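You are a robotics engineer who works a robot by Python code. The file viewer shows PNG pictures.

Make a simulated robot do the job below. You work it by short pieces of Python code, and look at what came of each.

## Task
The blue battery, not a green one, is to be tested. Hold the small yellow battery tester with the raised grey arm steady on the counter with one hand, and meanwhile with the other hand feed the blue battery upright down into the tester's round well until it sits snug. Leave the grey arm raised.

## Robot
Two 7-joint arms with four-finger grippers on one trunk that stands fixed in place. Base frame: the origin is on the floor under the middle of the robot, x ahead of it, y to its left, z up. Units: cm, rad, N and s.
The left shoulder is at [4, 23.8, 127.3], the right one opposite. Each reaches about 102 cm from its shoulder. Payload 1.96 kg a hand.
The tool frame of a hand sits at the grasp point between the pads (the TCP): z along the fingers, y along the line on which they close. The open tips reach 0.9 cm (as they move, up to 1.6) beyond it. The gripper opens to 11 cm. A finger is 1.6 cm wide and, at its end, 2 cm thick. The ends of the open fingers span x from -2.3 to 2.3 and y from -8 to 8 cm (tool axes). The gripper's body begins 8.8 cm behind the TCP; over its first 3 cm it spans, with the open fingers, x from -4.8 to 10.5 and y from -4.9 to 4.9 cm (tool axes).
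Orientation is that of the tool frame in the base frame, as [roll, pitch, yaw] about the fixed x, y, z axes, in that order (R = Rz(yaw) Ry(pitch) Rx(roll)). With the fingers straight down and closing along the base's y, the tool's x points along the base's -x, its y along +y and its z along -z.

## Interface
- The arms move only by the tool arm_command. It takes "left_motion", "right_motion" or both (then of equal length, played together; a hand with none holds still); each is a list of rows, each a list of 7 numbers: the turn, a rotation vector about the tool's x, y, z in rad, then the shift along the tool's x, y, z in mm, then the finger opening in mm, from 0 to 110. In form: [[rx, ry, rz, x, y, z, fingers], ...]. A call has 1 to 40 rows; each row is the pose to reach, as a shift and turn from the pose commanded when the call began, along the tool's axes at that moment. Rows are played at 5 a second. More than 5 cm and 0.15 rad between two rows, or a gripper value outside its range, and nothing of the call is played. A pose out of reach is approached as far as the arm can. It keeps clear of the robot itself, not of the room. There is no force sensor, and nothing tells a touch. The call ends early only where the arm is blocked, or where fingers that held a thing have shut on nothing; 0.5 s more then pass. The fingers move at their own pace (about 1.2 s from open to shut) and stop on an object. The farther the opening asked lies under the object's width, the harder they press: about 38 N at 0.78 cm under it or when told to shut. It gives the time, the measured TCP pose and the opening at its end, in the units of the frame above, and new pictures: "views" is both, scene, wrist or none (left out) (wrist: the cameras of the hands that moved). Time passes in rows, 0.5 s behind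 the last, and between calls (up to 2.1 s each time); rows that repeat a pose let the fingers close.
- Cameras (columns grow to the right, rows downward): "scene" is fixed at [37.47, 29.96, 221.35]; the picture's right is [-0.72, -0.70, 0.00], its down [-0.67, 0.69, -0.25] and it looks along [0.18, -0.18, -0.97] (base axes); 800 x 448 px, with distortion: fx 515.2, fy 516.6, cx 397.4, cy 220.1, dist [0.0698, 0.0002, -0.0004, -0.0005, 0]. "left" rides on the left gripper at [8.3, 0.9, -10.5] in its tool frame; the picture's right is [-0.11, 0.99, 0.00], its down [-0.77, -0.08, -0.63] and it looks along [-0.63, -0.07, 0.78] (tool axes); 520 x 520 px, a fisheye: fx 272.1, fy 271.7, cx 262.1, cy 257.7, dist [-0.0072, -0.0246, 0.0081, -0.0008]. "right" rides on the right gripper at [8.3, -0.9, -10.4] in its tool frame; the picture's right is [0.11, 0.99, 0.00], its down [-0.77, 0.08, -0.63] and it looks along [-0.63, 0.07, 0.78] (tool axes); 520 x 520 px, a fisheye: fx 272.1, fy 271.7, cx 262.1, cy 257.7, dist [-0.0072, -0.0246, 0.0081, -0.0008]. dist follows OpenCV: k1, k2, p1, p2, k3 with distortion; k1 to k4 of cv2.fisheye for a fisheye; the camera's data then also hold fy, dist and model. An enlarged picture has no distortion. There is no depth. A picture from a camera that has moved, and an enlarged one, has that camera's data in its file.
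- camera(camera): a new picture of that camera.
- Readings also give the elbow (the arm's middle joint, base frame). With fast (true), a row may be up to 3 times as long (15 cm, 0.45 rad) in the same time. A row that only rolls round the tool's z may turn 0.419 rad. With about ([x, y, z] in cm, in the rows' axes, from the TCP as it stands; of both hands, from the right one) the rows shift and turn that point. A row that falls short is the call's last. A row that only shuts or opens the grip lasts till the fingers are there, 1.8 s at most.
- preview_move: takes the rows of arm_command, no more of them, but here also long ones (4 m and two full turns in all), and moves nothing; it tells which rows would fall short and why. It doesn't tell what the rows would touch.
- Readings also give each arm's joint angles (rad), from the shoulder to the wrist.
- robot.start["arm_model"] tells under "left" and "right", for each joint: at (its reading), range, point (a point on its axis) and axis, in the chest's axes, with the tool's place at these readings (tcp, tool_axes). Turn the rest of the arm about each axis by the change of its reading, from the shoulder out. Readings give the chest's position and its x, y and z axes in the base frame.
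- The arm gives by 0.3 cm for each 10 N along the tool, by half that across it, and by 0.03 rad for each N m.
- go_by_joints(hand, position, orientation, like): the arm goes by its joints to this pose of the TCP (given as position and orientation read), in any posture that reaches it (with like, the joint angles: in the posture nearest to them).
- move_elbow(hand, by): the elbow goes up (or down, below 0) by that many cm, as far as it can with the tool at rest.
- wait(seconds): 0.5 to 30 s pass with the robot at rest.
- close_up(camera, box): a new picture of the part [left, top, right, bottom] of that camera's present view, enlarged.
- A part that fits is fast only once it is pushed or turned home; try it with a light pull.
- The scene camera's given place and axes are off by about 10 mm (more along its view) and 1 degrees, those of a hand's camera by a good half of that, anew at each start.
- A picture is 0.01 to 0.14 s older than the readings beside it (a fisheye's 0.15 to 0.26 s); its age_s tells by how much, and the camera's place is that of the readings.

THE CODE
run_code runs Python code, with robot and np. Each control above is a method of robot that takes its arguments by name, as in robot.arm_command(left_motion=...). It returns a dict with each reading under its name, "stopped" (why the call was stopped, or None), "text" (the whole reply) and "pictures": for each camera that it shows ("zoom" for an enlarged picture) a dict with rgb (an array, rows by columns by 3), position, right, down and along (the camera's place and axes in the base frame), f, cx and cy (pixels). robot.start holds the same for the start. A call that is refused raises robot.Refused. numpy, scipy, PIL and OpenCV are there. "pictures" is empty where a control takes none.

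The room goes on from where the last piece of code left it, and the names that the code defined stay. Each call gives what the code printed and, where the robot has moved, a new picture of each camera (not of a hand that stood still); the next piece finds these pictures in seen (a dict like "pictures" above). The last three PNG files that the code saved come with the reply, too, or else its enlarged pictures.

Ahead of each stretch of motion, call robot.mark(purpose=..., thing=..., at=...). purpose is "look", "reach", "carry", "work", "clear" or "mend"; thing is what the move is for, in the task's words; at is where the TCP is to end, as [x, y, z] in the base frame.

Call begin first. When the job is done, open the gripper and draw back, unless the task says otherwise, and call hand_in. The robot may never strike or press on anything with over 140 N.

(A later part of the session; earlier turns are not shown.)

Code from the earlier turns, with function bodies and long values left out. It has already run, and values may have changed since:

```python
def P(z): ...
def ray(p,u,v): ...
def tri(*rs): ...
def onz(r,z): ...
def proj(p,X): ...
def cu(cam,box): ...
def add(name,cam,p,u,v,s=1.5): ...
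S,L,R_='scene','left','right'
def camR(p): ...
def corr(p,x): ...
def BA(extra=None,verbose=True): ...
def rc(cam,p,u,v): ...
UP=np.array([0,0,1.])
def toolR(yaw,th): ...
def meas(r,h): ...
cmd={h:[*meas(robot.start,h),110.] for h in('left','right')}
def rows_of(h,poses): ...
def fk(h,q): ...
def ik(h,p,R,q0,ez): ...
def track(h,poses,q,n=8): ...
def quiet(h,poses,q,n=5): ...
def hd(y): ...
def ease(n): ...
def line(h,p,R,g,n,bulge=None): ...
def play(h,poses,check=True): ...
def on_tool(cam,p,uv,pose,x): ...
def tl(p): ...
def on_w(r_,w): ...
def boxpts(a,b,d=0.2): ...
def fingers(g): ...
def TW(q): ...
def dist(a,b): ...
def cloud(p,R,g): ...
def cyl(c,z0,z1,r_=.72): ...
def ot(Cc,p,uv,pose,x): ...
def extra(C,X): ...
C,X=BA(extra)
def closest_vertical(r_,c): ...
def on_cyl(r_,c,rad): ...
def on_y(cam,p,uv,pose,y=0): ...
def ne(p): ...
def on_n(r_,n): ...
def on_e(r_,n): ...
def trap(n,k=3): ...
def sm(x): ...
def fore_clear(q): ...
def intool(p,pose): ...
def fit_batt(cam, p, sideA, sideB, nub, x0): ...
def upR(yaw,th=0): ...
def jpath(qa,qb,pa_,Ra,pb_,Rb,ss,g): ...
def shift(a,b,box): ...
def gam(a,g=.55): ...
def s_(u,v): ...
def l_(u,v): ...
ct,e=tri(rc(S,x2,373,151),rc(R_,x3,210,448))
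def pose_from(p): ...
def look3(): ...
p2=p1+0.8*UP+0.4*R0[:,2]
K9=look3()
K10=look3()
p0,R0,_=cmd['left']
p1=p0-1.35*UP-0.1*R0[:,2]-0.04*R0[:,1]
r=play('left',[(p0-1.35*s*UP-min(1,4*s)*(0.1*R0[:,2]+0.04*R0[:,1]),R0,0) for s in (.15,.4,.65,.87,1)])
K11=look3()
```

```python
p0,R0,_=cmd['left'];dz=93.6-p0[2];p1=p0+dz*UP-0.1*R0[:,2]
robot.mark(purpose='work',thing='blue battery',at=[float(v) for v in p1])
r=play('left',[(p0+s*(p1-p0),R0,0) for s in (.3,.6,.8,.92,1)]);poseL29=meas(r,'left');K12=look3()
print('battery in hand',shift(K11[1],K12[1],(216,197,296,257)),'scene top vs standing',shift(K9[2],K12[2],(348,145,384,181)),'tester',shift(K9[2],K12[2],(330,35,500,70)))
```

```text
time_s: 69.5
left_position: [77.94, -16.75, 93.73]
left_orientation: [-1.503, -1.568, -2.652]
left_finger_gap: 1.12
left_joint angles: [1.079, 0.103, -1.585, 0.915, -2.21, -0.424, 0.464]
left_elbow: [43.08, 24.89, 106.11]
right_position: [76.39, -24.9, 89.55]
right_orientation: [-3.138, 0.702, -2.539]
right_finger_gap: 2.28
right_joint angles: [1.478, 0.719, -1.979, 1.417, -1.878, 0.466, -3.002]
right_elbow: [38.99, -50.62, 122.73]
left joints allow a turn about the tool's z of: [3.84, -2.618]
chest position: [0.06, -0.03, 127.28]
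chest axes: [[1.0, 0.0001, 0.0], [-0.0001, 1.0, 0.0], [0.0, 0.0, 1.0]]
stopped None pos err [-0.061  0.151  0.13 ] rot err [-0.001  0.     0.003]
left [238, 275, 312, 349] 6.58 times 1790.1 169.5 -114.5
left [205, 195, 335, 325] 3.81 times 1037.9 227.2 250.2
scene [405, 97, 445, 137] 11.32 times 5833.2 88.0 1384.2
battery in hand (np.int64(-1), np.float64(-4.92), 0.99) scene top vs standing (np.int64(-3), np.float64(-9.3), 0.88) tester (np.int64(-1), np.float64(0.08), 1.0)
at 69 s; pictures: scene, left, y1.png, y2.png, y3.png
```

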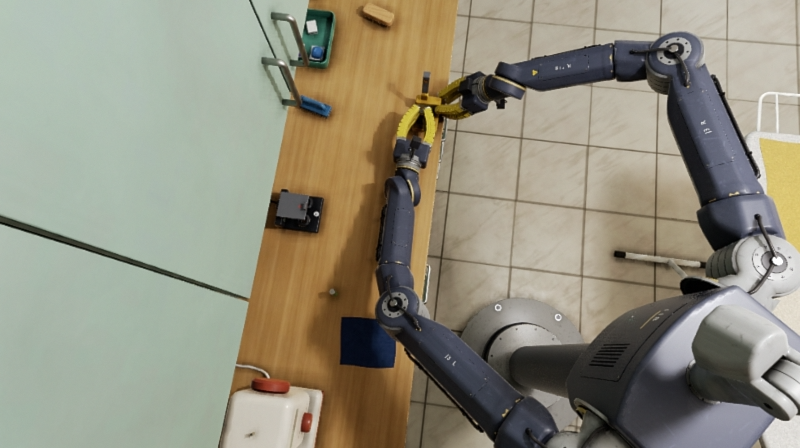

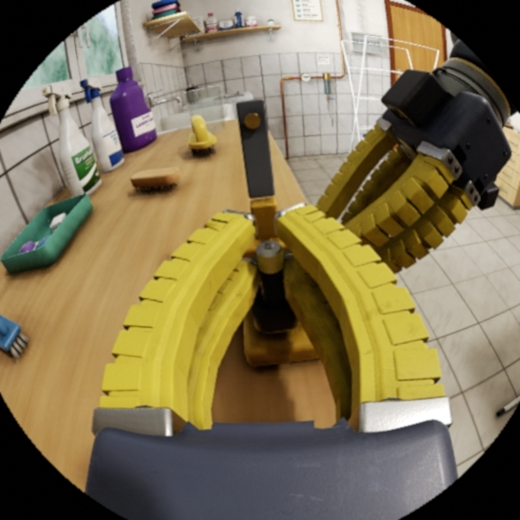

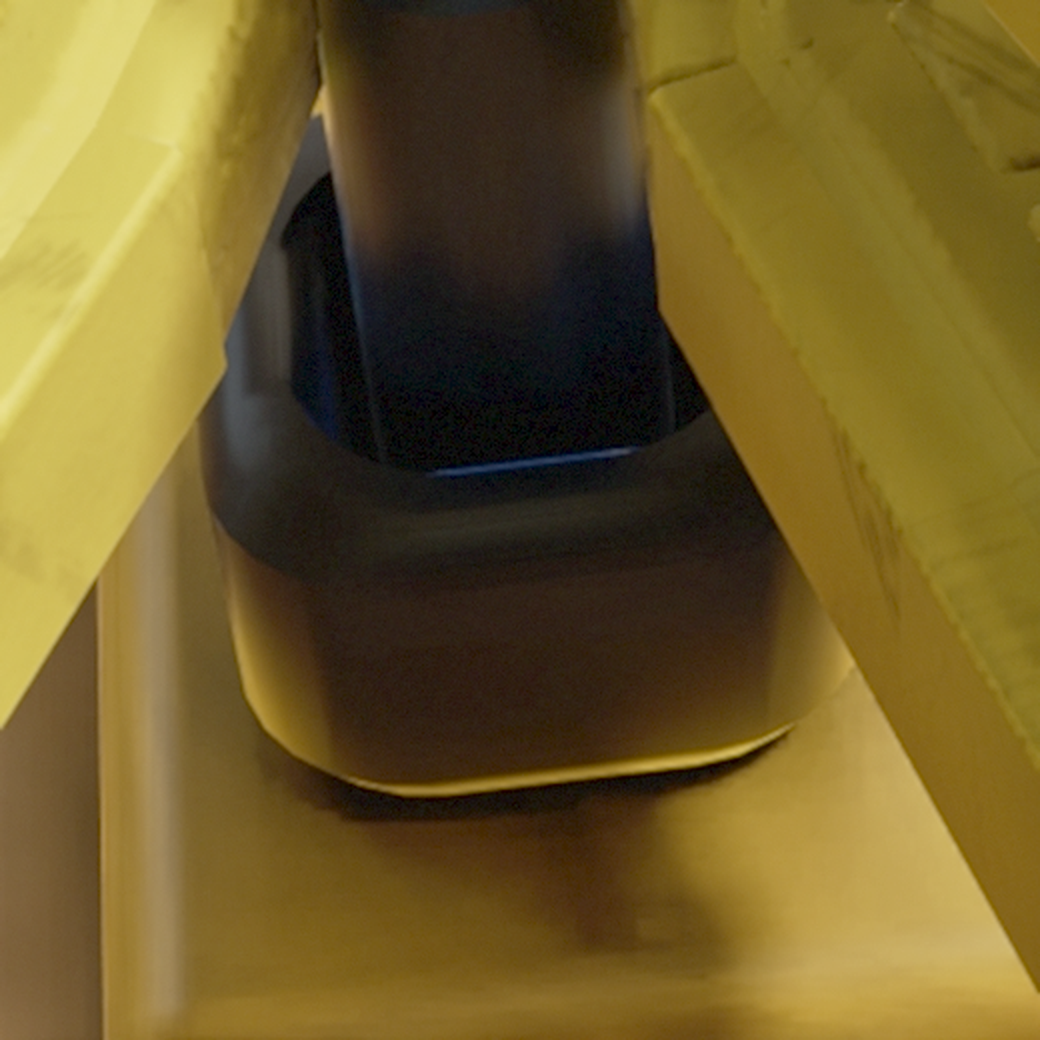

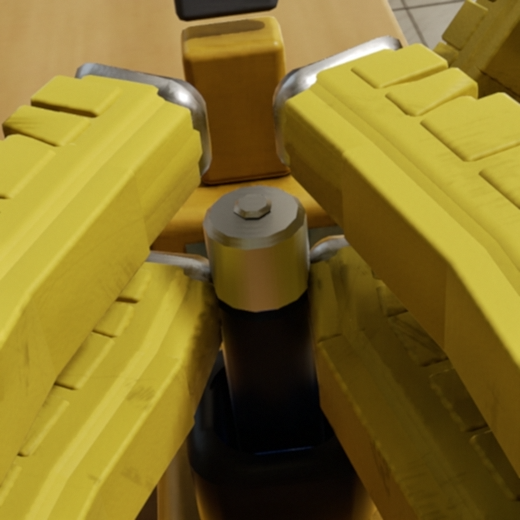

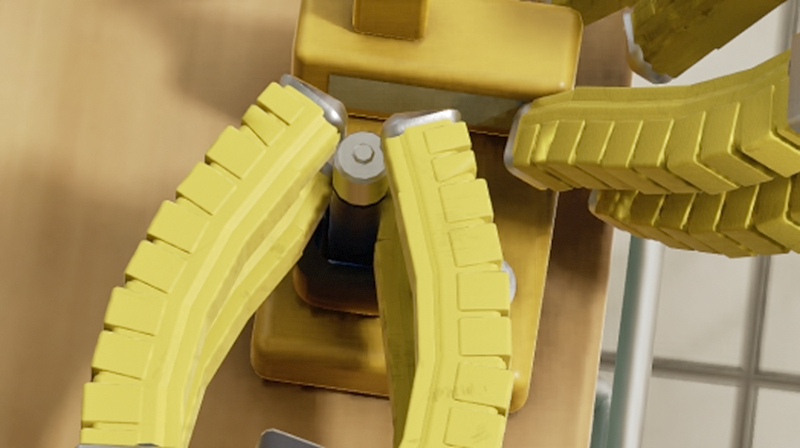

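```python
r=robot.wait(seconds=1.0);print(r['left_finger_gap'],r['left_position'])
k=cu('left',[205,195,335,325]);sh=shift(K12[1],k,(215,192,295,252));print(sh)
if abs(sh[1])<0.4 and r['left_finger_gap']>1.09:
    p0,R0,_=cmd['left'];p1=p0+2.0*UP+0.1*R0[:,2]+0.03*R0[:,1]
    robot.mark(purpose='work',thing='blue battery',at=[float(v) for v in p1])
    r=play('left',line('left',p1,R0,0,5));poseL30=meas(r,'left');K13=look3()
    print(shift(K12[1],K13[1],(215,192,295,252)))
```

```text
1.12 [77.92, -16.75, 93.73]
left [205, 195, 335, 325] 3.81 times 1037.9 227.2 250.2
(np.int64(0), np.float64(-0.06), 1.0)
time_s: 71.7
left_position: [78.05, -16.9, 95.77]
left_orientation: [-1.416, -1.566, -2.739]
left_finger_gap: 1.12
left_joint angles: [1.096, 0.122, -1.564, 0.97, -2.201, -0.37, 0.426]
left_elbow: [43.51, 26.2, 106.89]
right_position: [76.38, -24.92, 89.55]
right_orientation: [-3.138, 0.702, -2.539]
right_finger_gap: 2.28
right_joint angles: [1.478, 0.719, -1.979, 1.417, -1.878, 0.466, -3.002]
right_elbow: [38.99, -50.62, 122.73]
left joints allow a turn about the tool's z of: [3.84, -2.618]
chest position: [0.06, -0.03, 127.28]
chest axes: [[1.0, 0.0, 0.0], [0.0, 1.0, 0.0], [0.0, 0.0, 1.0]]
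stopped None pos err [0.022 0.101 0.17 ] rot err [-0.001  0.001  0.005]
left [238, 275, 312, 349] 6.58 times 1790.1 169.5 -114.5
left [205, 195, 335, 325] 3.81 times 1037.9 227.2 250.2
scene [405, 97, 445, 137] 11.32 times 5833.2 88.0 1384.2
(np.int64(0), np.float64(-0.0), 0.92)
at 72 s; pictures: scene, left, y1.png, y2.png, y3.png
```

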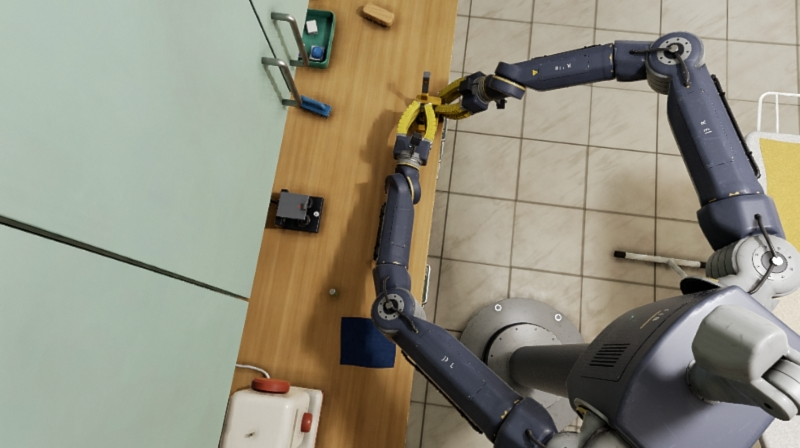

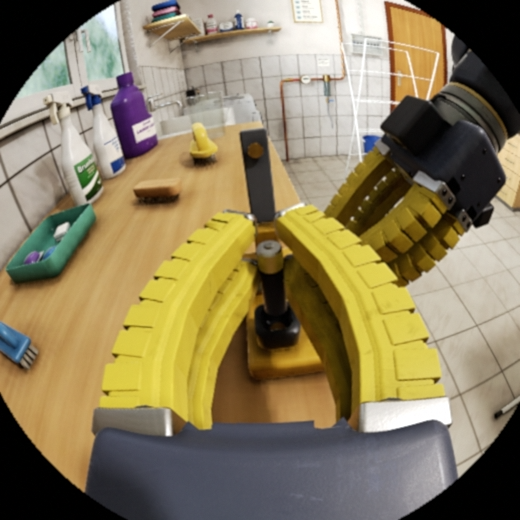

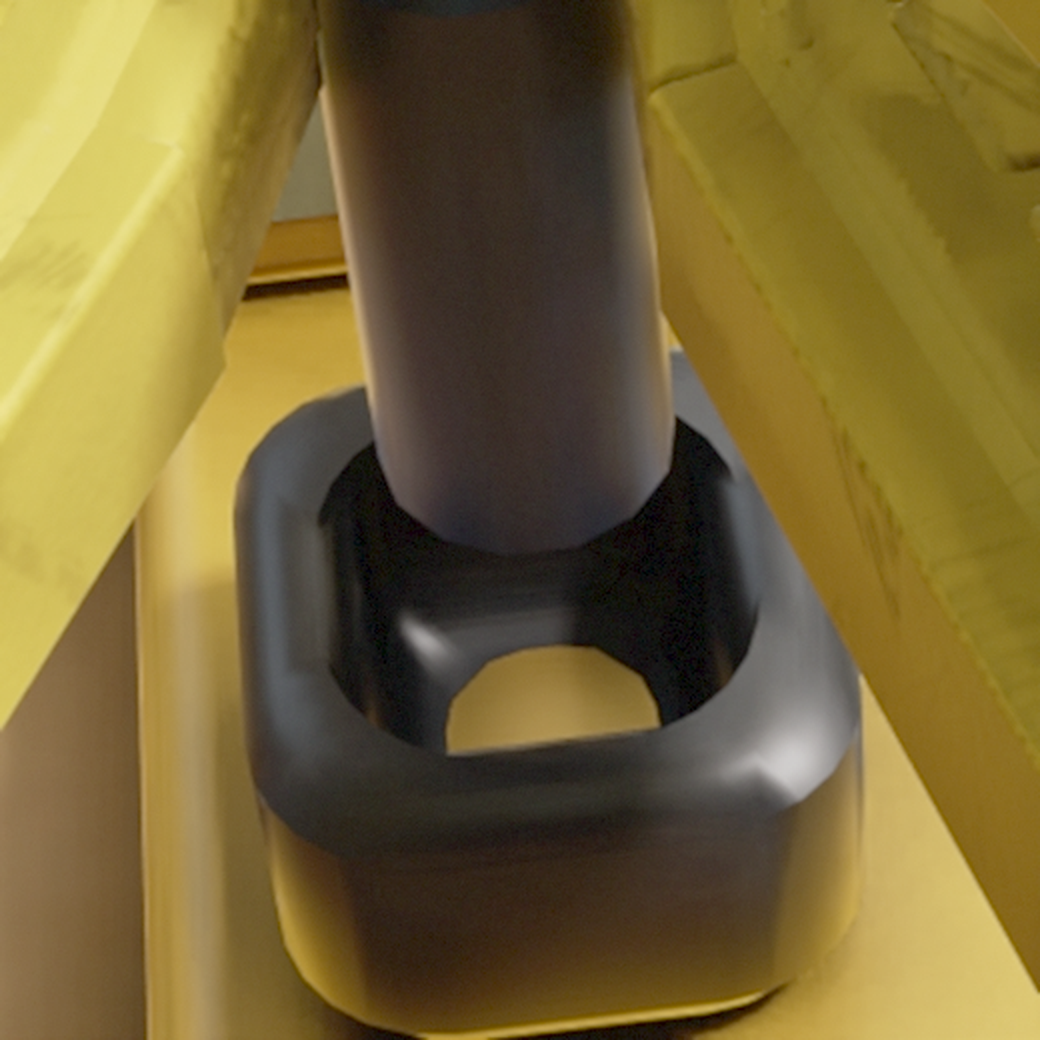

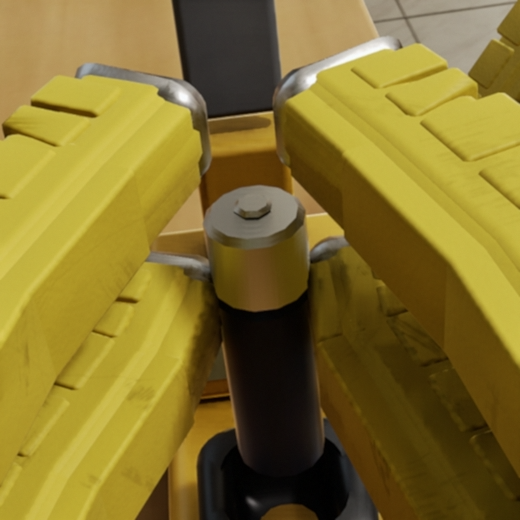

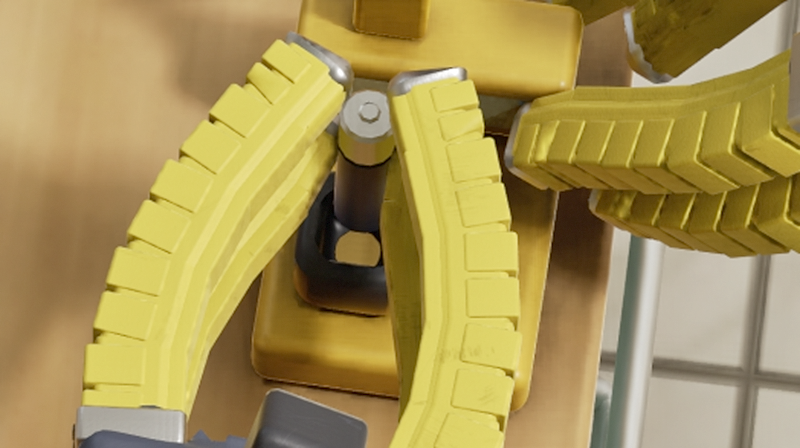

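```python
p0,R0,_=cmd['left'];dz=p0[2]-92.3
poses=[(p0-dz*s*UP-0.2*sm(s*s)*R0[:,2]+0.02*R0[:,1],R0,0) for s in ease(10)]
robot.mark(purpose='work',thing='blue battery',at=[float(v) for v in poses[-1][0]])
pe=poses[-1][0];poses+=[(pe+.2*UP,R0,0),(pe+.55*UP,R0,0)]
r=play('left',poses);poseL31=meas(r,'left');K14=look3()
print('battery in hand',shift(K13[1],K14[1],(215,192,295,252)),'scene top vs standing',shift(K9[2],K14[2],(348,145,384,181)),'tester',shift(K9[2],K14[2],(330,35,500,70)))
```

```text
time_s: 74.3
left_position: [78.03, -16.79, 93.39]
left_orientation: [-0.678, -1.561, 2.808]
left_finger_gap: 1.12
left_joint angles: [1.075, 0.098, -1.593, 0.899, -2.197, -0.449, 0.464]
left_elbow: [42.79, 24.77, 106.05]
right_position: [76.38, -24.92, 89.55]
right_orientation: [-3.138, 0.702, -2.539]
right_finger_gap: 2.28
right_joint angles: [1.478, 0.719, -1.979, 1.415, -1.878, 0.468, -3.0]
right_elbow: [39.28, -50.64, 123.1]
left joints allow a turn about the tool's z of: [3.84, -2.618]
chest position: [0.04, -0.03, 127.28]
chest axes: [[1.0, -0.0001, 0.0002], [0.0001, 1.0, 0.0], [-0.0002, 0.0, 1.0]]
stopped None pos err [0.125 0.052 0.54 ] rot err [0.001 0.008 0.006]
left [238, 275, 312, 349] 6.58 times 1790.1 169.5 -114.5
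left [205, 195, 335, 325] 3.81 times 1037.9 227.2 250.2
scene [405, 97, 445, 137] 11.32 times 5833.2 88.0 1384.2
battery in hand (np.int64(0), np.float64(-1.26), 0.89) scene top vs standing (np.int64(0), np.float64(-2.56), 0.84) tester (np.int64(0), np.float64(-0.24), 1.0)
at 74 s; pictures: scene, left, y1.png, y2.png, y3.png
```

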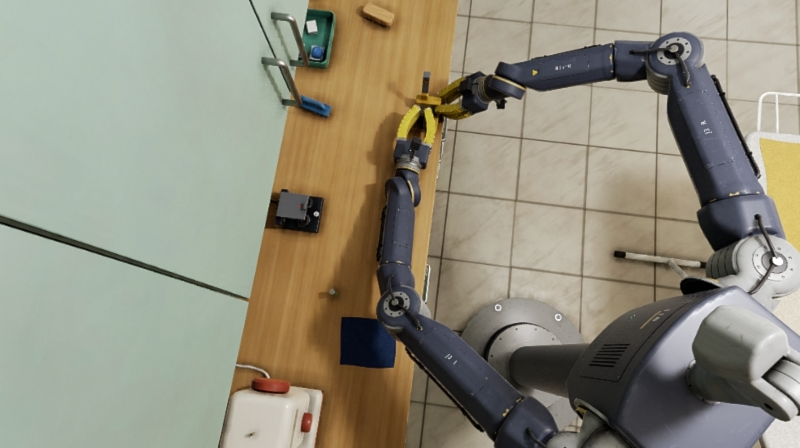

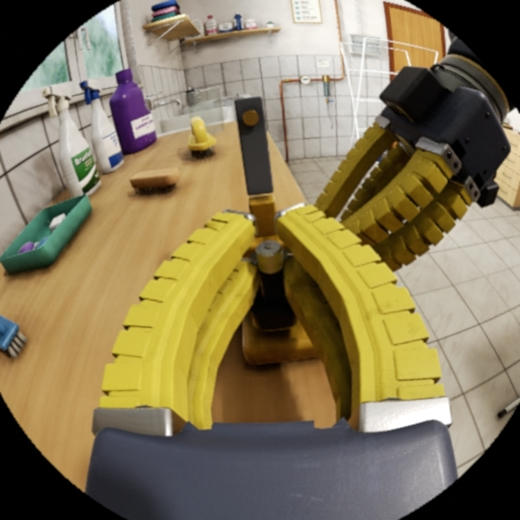

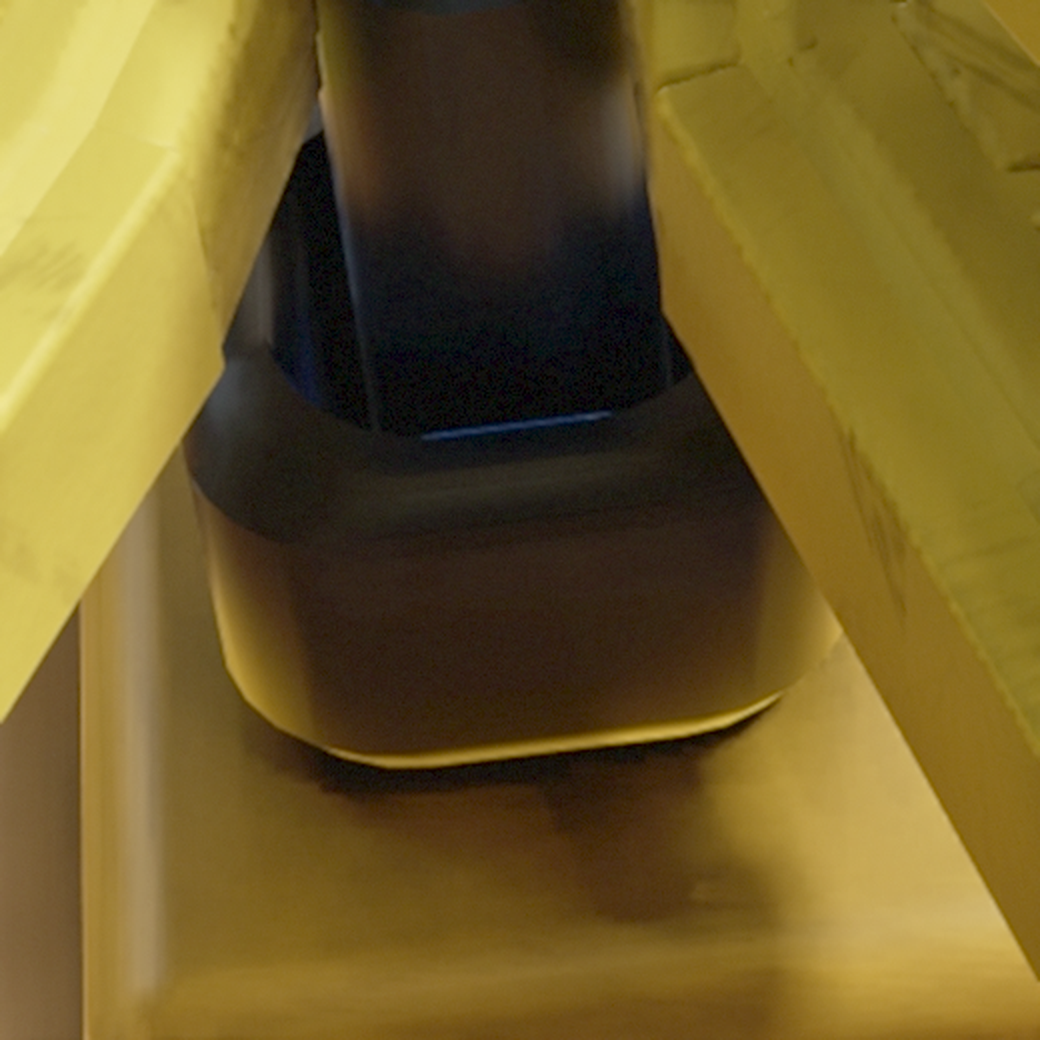

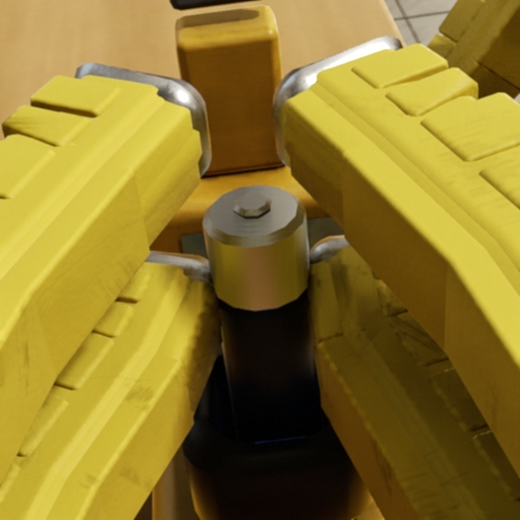

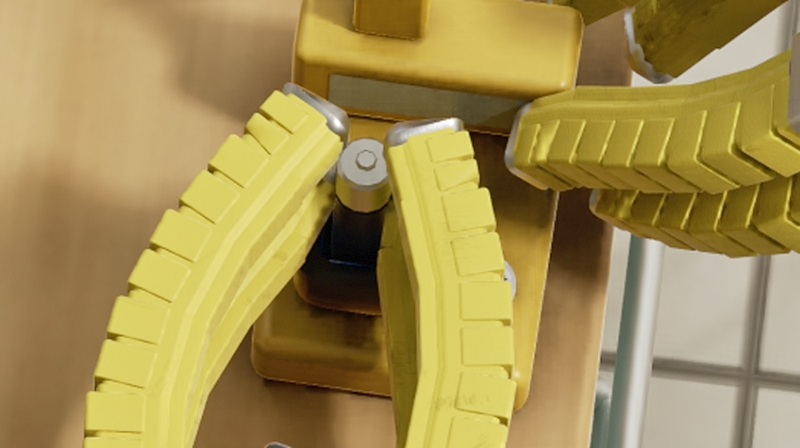

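```python
p0,R0,_=cmd['left'];p1=p0+0.2*UP;p2=p1-11*R0[:,2]+9*UP
robot.mark(purpose='clear',thing='blue battery',at=[float(v) for v in p2])
r=play('left',[(p1,R0,27),(p1,R0,27),(p1,R0,27)])
if r['left_finger_gap']>2.3:
    poses=[(p1+s*(p2-p1),R0,27+45*sm((s-.4)/.6)) for s in ease(8)]
    r=play('left',poses)
k1=cu('scene',[405,97,445,137]);k2=cu('left',[215,190,335,330])
print('scene top vs standing',shift(K9[2],k1,(348,145,384,181)))
```

```text
time_s: 75.1
left_position: [77.81, -16.81, 93.25]
left_orientation: [0.868, -1.57, 1.26]
left_finger_gap: 2.86
left_joint angles: [1.073, 0.101, -1.593, 0.908, -2.196, -0.44, 0.464]
left_elbow: [43.19, 25.19, 105.85]
right_position: [76.38, -24.92, 89.55]
right_orientation: [-3.138, 0.702, -2.539]
right_finger_gap: 2.28
right_joint angles: [1.478, 0.719, -1.979, 1.417, -1.878, 0.466, -3.0]
right_elbow: [38.75, -50.75, 122.92]
left joints allow a turn about the tool's z of: [3.84, -2.618]
chest position: [0.06, -0.03, 127.28]
chest axes: [[1.0, 0.0, 0.0], [0.0, 1.0, 0.0], [0.0, 0.0, 1.0]]
stopped None pos err [-0.095  0.032  0.2  ] rot err [-0.001  0.001 -0.001]
time_s: 77.0
left_position: [72.11, -7.34, 102.19]
left_orientation: [2.212, -1.569, -0.086]
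left_finger_gap: 7.25
left_joint angles: [0.993, 0.431, -1.311, 1.497, -2.231, -0.047, 0.168]
left_elbow: [39.3, 39.5, 105.2]
right_position: [76.39, -24.92, 89.55]
right_orientation: [-3.138, 0.702, -2.539]
right_finger_gap: 2.28
right_joint angles: [1.478, 0.719, -1.979, 1.417, -1.878, 0.466, -3.0]
right_elbow: [38.96, -50.47, 122.97]
left joints allow a turn about the tool's z of: [3.665, -3.316]
chest position: [0.06, -0.02, 127.28]
chest axes: [[1.0, 0.0, 0.0], [0.0, 1.0, 0.0], [0.0, 0.0, 1.0]]
stopped None pos err [0.034 0.174 0.14 ] rot err [-0.003 -0.001 -0.001]
scene [405, 97, 445, 137] 11.32 times 5833.2 88.0 1384.2
left [215, 190, 335, 330] 3.53 times 960.3 210.6 250.7
scene top vs standing (np.int64(4), np.float64(2.0), 0.68)
at 77 s; pictures: scene, left, 324_zoom.png, 325_zoom.png
```

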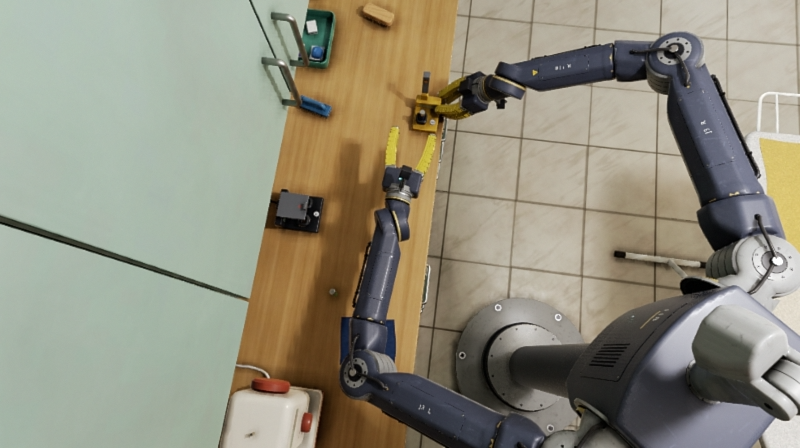

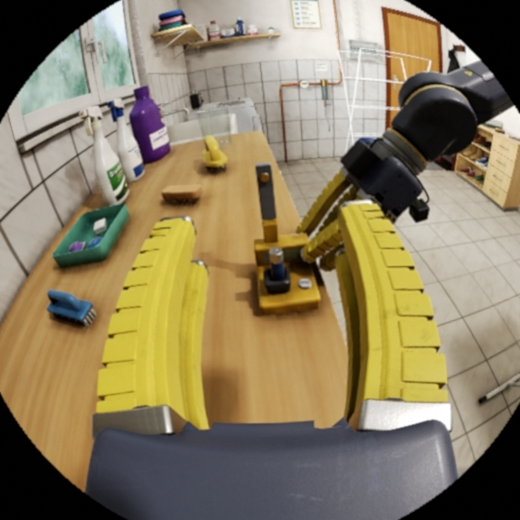

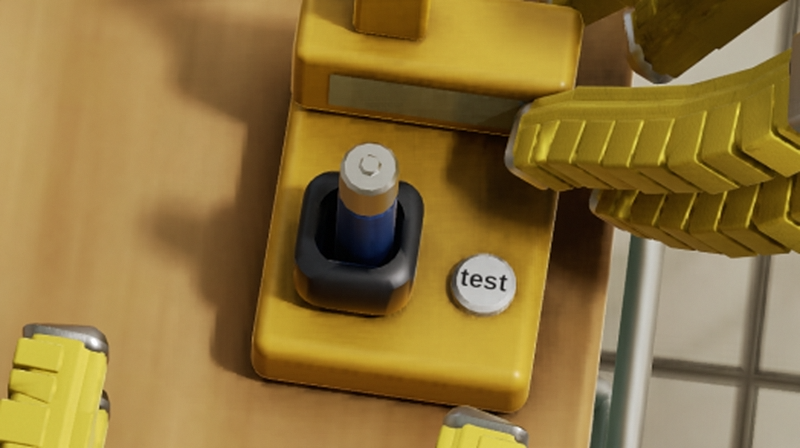

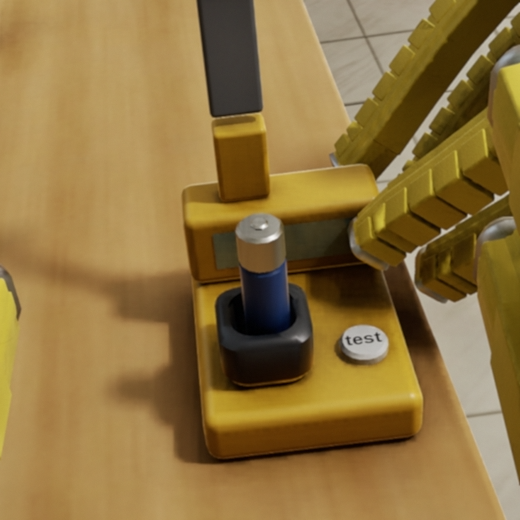

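```python
p0,R0,_=cmd['right'];p2=p0-12*R0[:,2]
robot.mark(purpose='clear',thing='yellow battery tester',at=[float(v) for v in p2])
r=play('right',[(p0,R0,36),(p0,R0,36),(p0,R0,36)])
if r and r['right_finger_gap']>3.2:
    r=play('right',[(p0+s*(p2-p0),R0,36+36*sm((s-.5)/.5)) for s in ease(8)])
k3=cu('scene',[395,66,460,140]);k4=cu('left',[205,155,345,325]);k5=cu('right',[380,190,520,330])
```

```text
time_s: 78.2
left_position: [72.15, -7.35, 102.19]
left_orientation: [1.88, -1.569, 0.248]
left_finger_gap: 7.25
left_joint angles: [0.995, 0.431, -1.314, 1.496, -2.229, -0.051, 0.169]
left_elbow: [39.3, 39.47, 105.55]
right_position: [76.39, -24.92, 89.55]
right_orientation: [-3.138, 0.702, -2.539]
right_finger_gap: 3.72
right_joint angles: [1.478, 0.719, -1.979, 1.417, -1.878, 0.466, -3.002]
right_elbow: [38.96, -50.47, 122.97]
right joints allow a turn about the tool's z of: [6.283, -0.349]
chest position: [0.06, -0.03, 127.28]
chest axes: [[1.0, 0.0, 0.0], [0.0, 1.0, 0.0], [0.0, 0.0, 1.0]]
stopped None pos err [-0.029  0.147  0.15 ] rot err [ 0.001 -0.004 -0.003]
time_s: 80.2
left_position: [72.14, -7.34, 102.19]
left_orientation: [1.9, -1.569, 0.228]
left_finger_gap: 7.25
left_joint angles: [0.995, 0.431, -1.314, 1.496, -2.229, -0.051, 0.169]
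left_elbow: [39.3, 39.47, 105.55]
right_position: [70.04, -29.45, 98.94]
right_orientation: [-3.141, 0.708, -2.546]
right_finger_gap: 7.18
right_joint angles: [1.655, 0.941, -1.997, 1.724, -1.963, 0.607, -2.958]
right_elbow: [32.63, -57.76, 128.31]
right joints allow a turn about the tool's z of: [6.283, -0.349]
chest position: [0.06, -0.03, 127.28]
chest axes: [[1.0, 0.0, 0.0], [0.0, 1.0, 0.0], [0.0, 0.0, 1.0]]
stopped None pos err [-0.007 -0.036  0.347] rot err [ 0.003 -0.01   0.002]
scene [395, 66, 460, 140] 6.13 times 3158.8 215.8 936.1
left [205, 155, 345, 325] 2.83 times 771.4 218.3 317.9
right [380, 190, 520, 330] 1.79 times 486.5 -225.9 252.6
at 80 s; pictures: scene, right, left, 331_zoom.png, 332_zoom.png, 333_zoom.png
```

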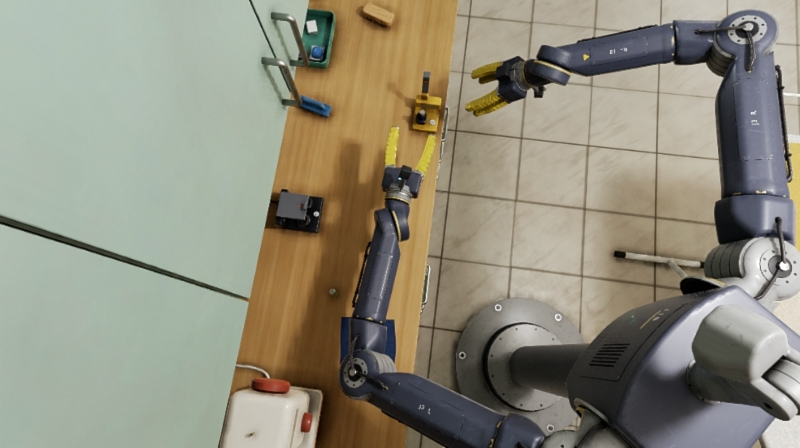

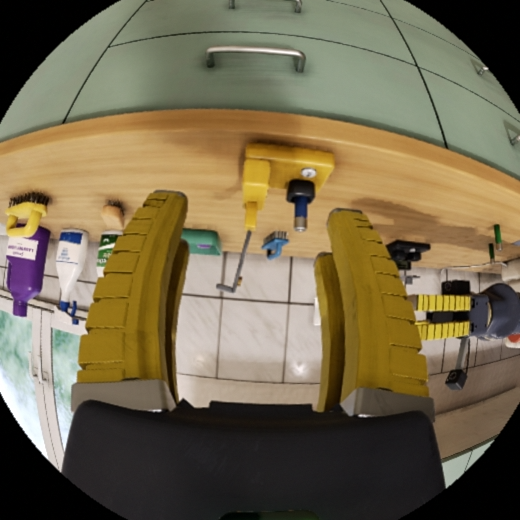

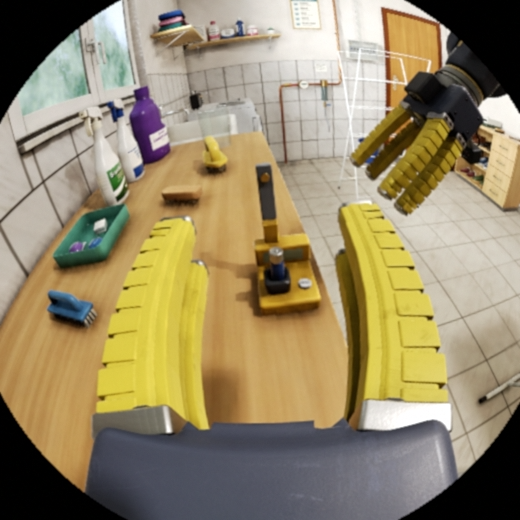

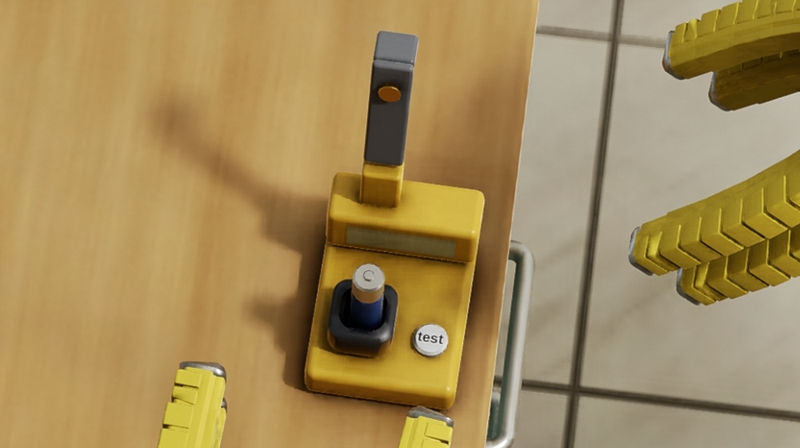

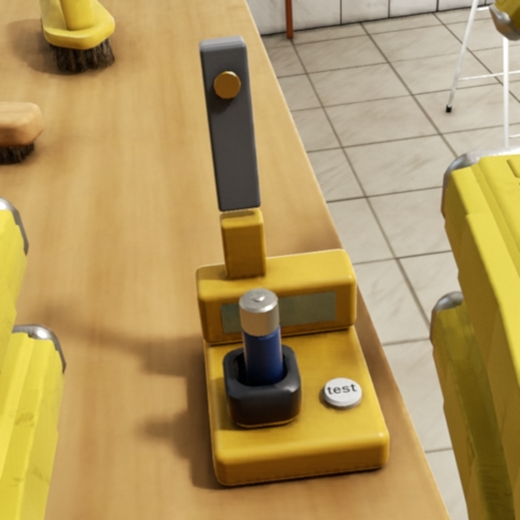

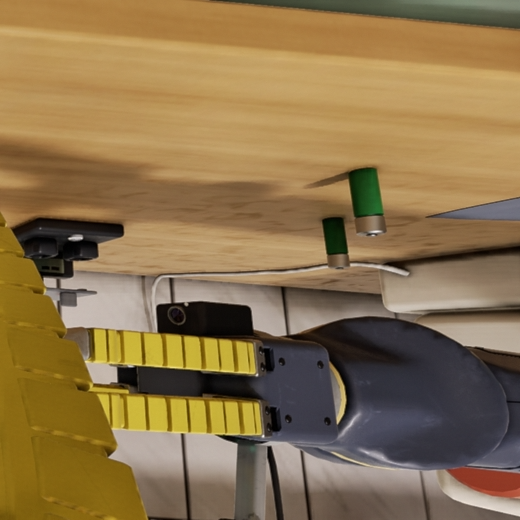

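```python
k6=cu('right',[215,140,345,305])
nubF,e=tri(rc(S,k3,368,275),rc(L,k4,259,296));ctF,e2=tri(rc(S,k3,389,94),rc(L,k4,227,86))
print(nubF,ctF,e,e2)
top=nubF[2]-ctF[2]+ct[2];print('battery top',top,'bottom',top-5.03,'well floor 88.40, mouth 89.76')
print('tester moved',onz(rc(S,k3,431,339),88.09)-X['test'])
```

```text
right [215, 140, 345, 305] 2.88 times 784.5 200.7 377.2
[ 77.864 -17.093  93.982] [ 81.4   -21.678  99.463] [0.084 0.084] [0.1 0.1]
battery top 93.61048358810986 bottom 88.58048358810986 well floor 88.40, mouth 89.76
tester moved [ 0.065  0.116 -0.   ]
at 80 s; pictures: 335_zoom.png
```

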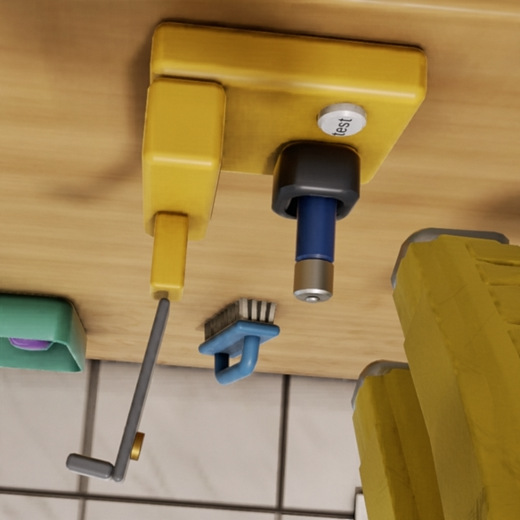

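```python
n2_,e=tri(rc(S,k3,368,275),rc(R_,k6,312,299));c2_,e2=tri(rc(S,k3,389,94),rc(R_,k6,141,447));t2_,e3_=tri(rc(S,k3,431,338),rc(R_,k6,342,124))
print(n2_,c2_,t2_,e,e2,e3_);print('bottom',n2_[2]-5.03-((c2_[2]-ct[2])+(t2_[2]-88.09))/2)
```

```text
[ 78.066 -17.392  93.625] [ 81.472 -21.928  99.4  ] [ 75.49  -19.108  88.426] [0.187 0.187] [0.191 0.191] [0.181 0.181]
bottom 88.2736601938727
at 80 s; pictures: none, as the robot has not moved
```

Request:
hand_in()

```text
Handed in.
```

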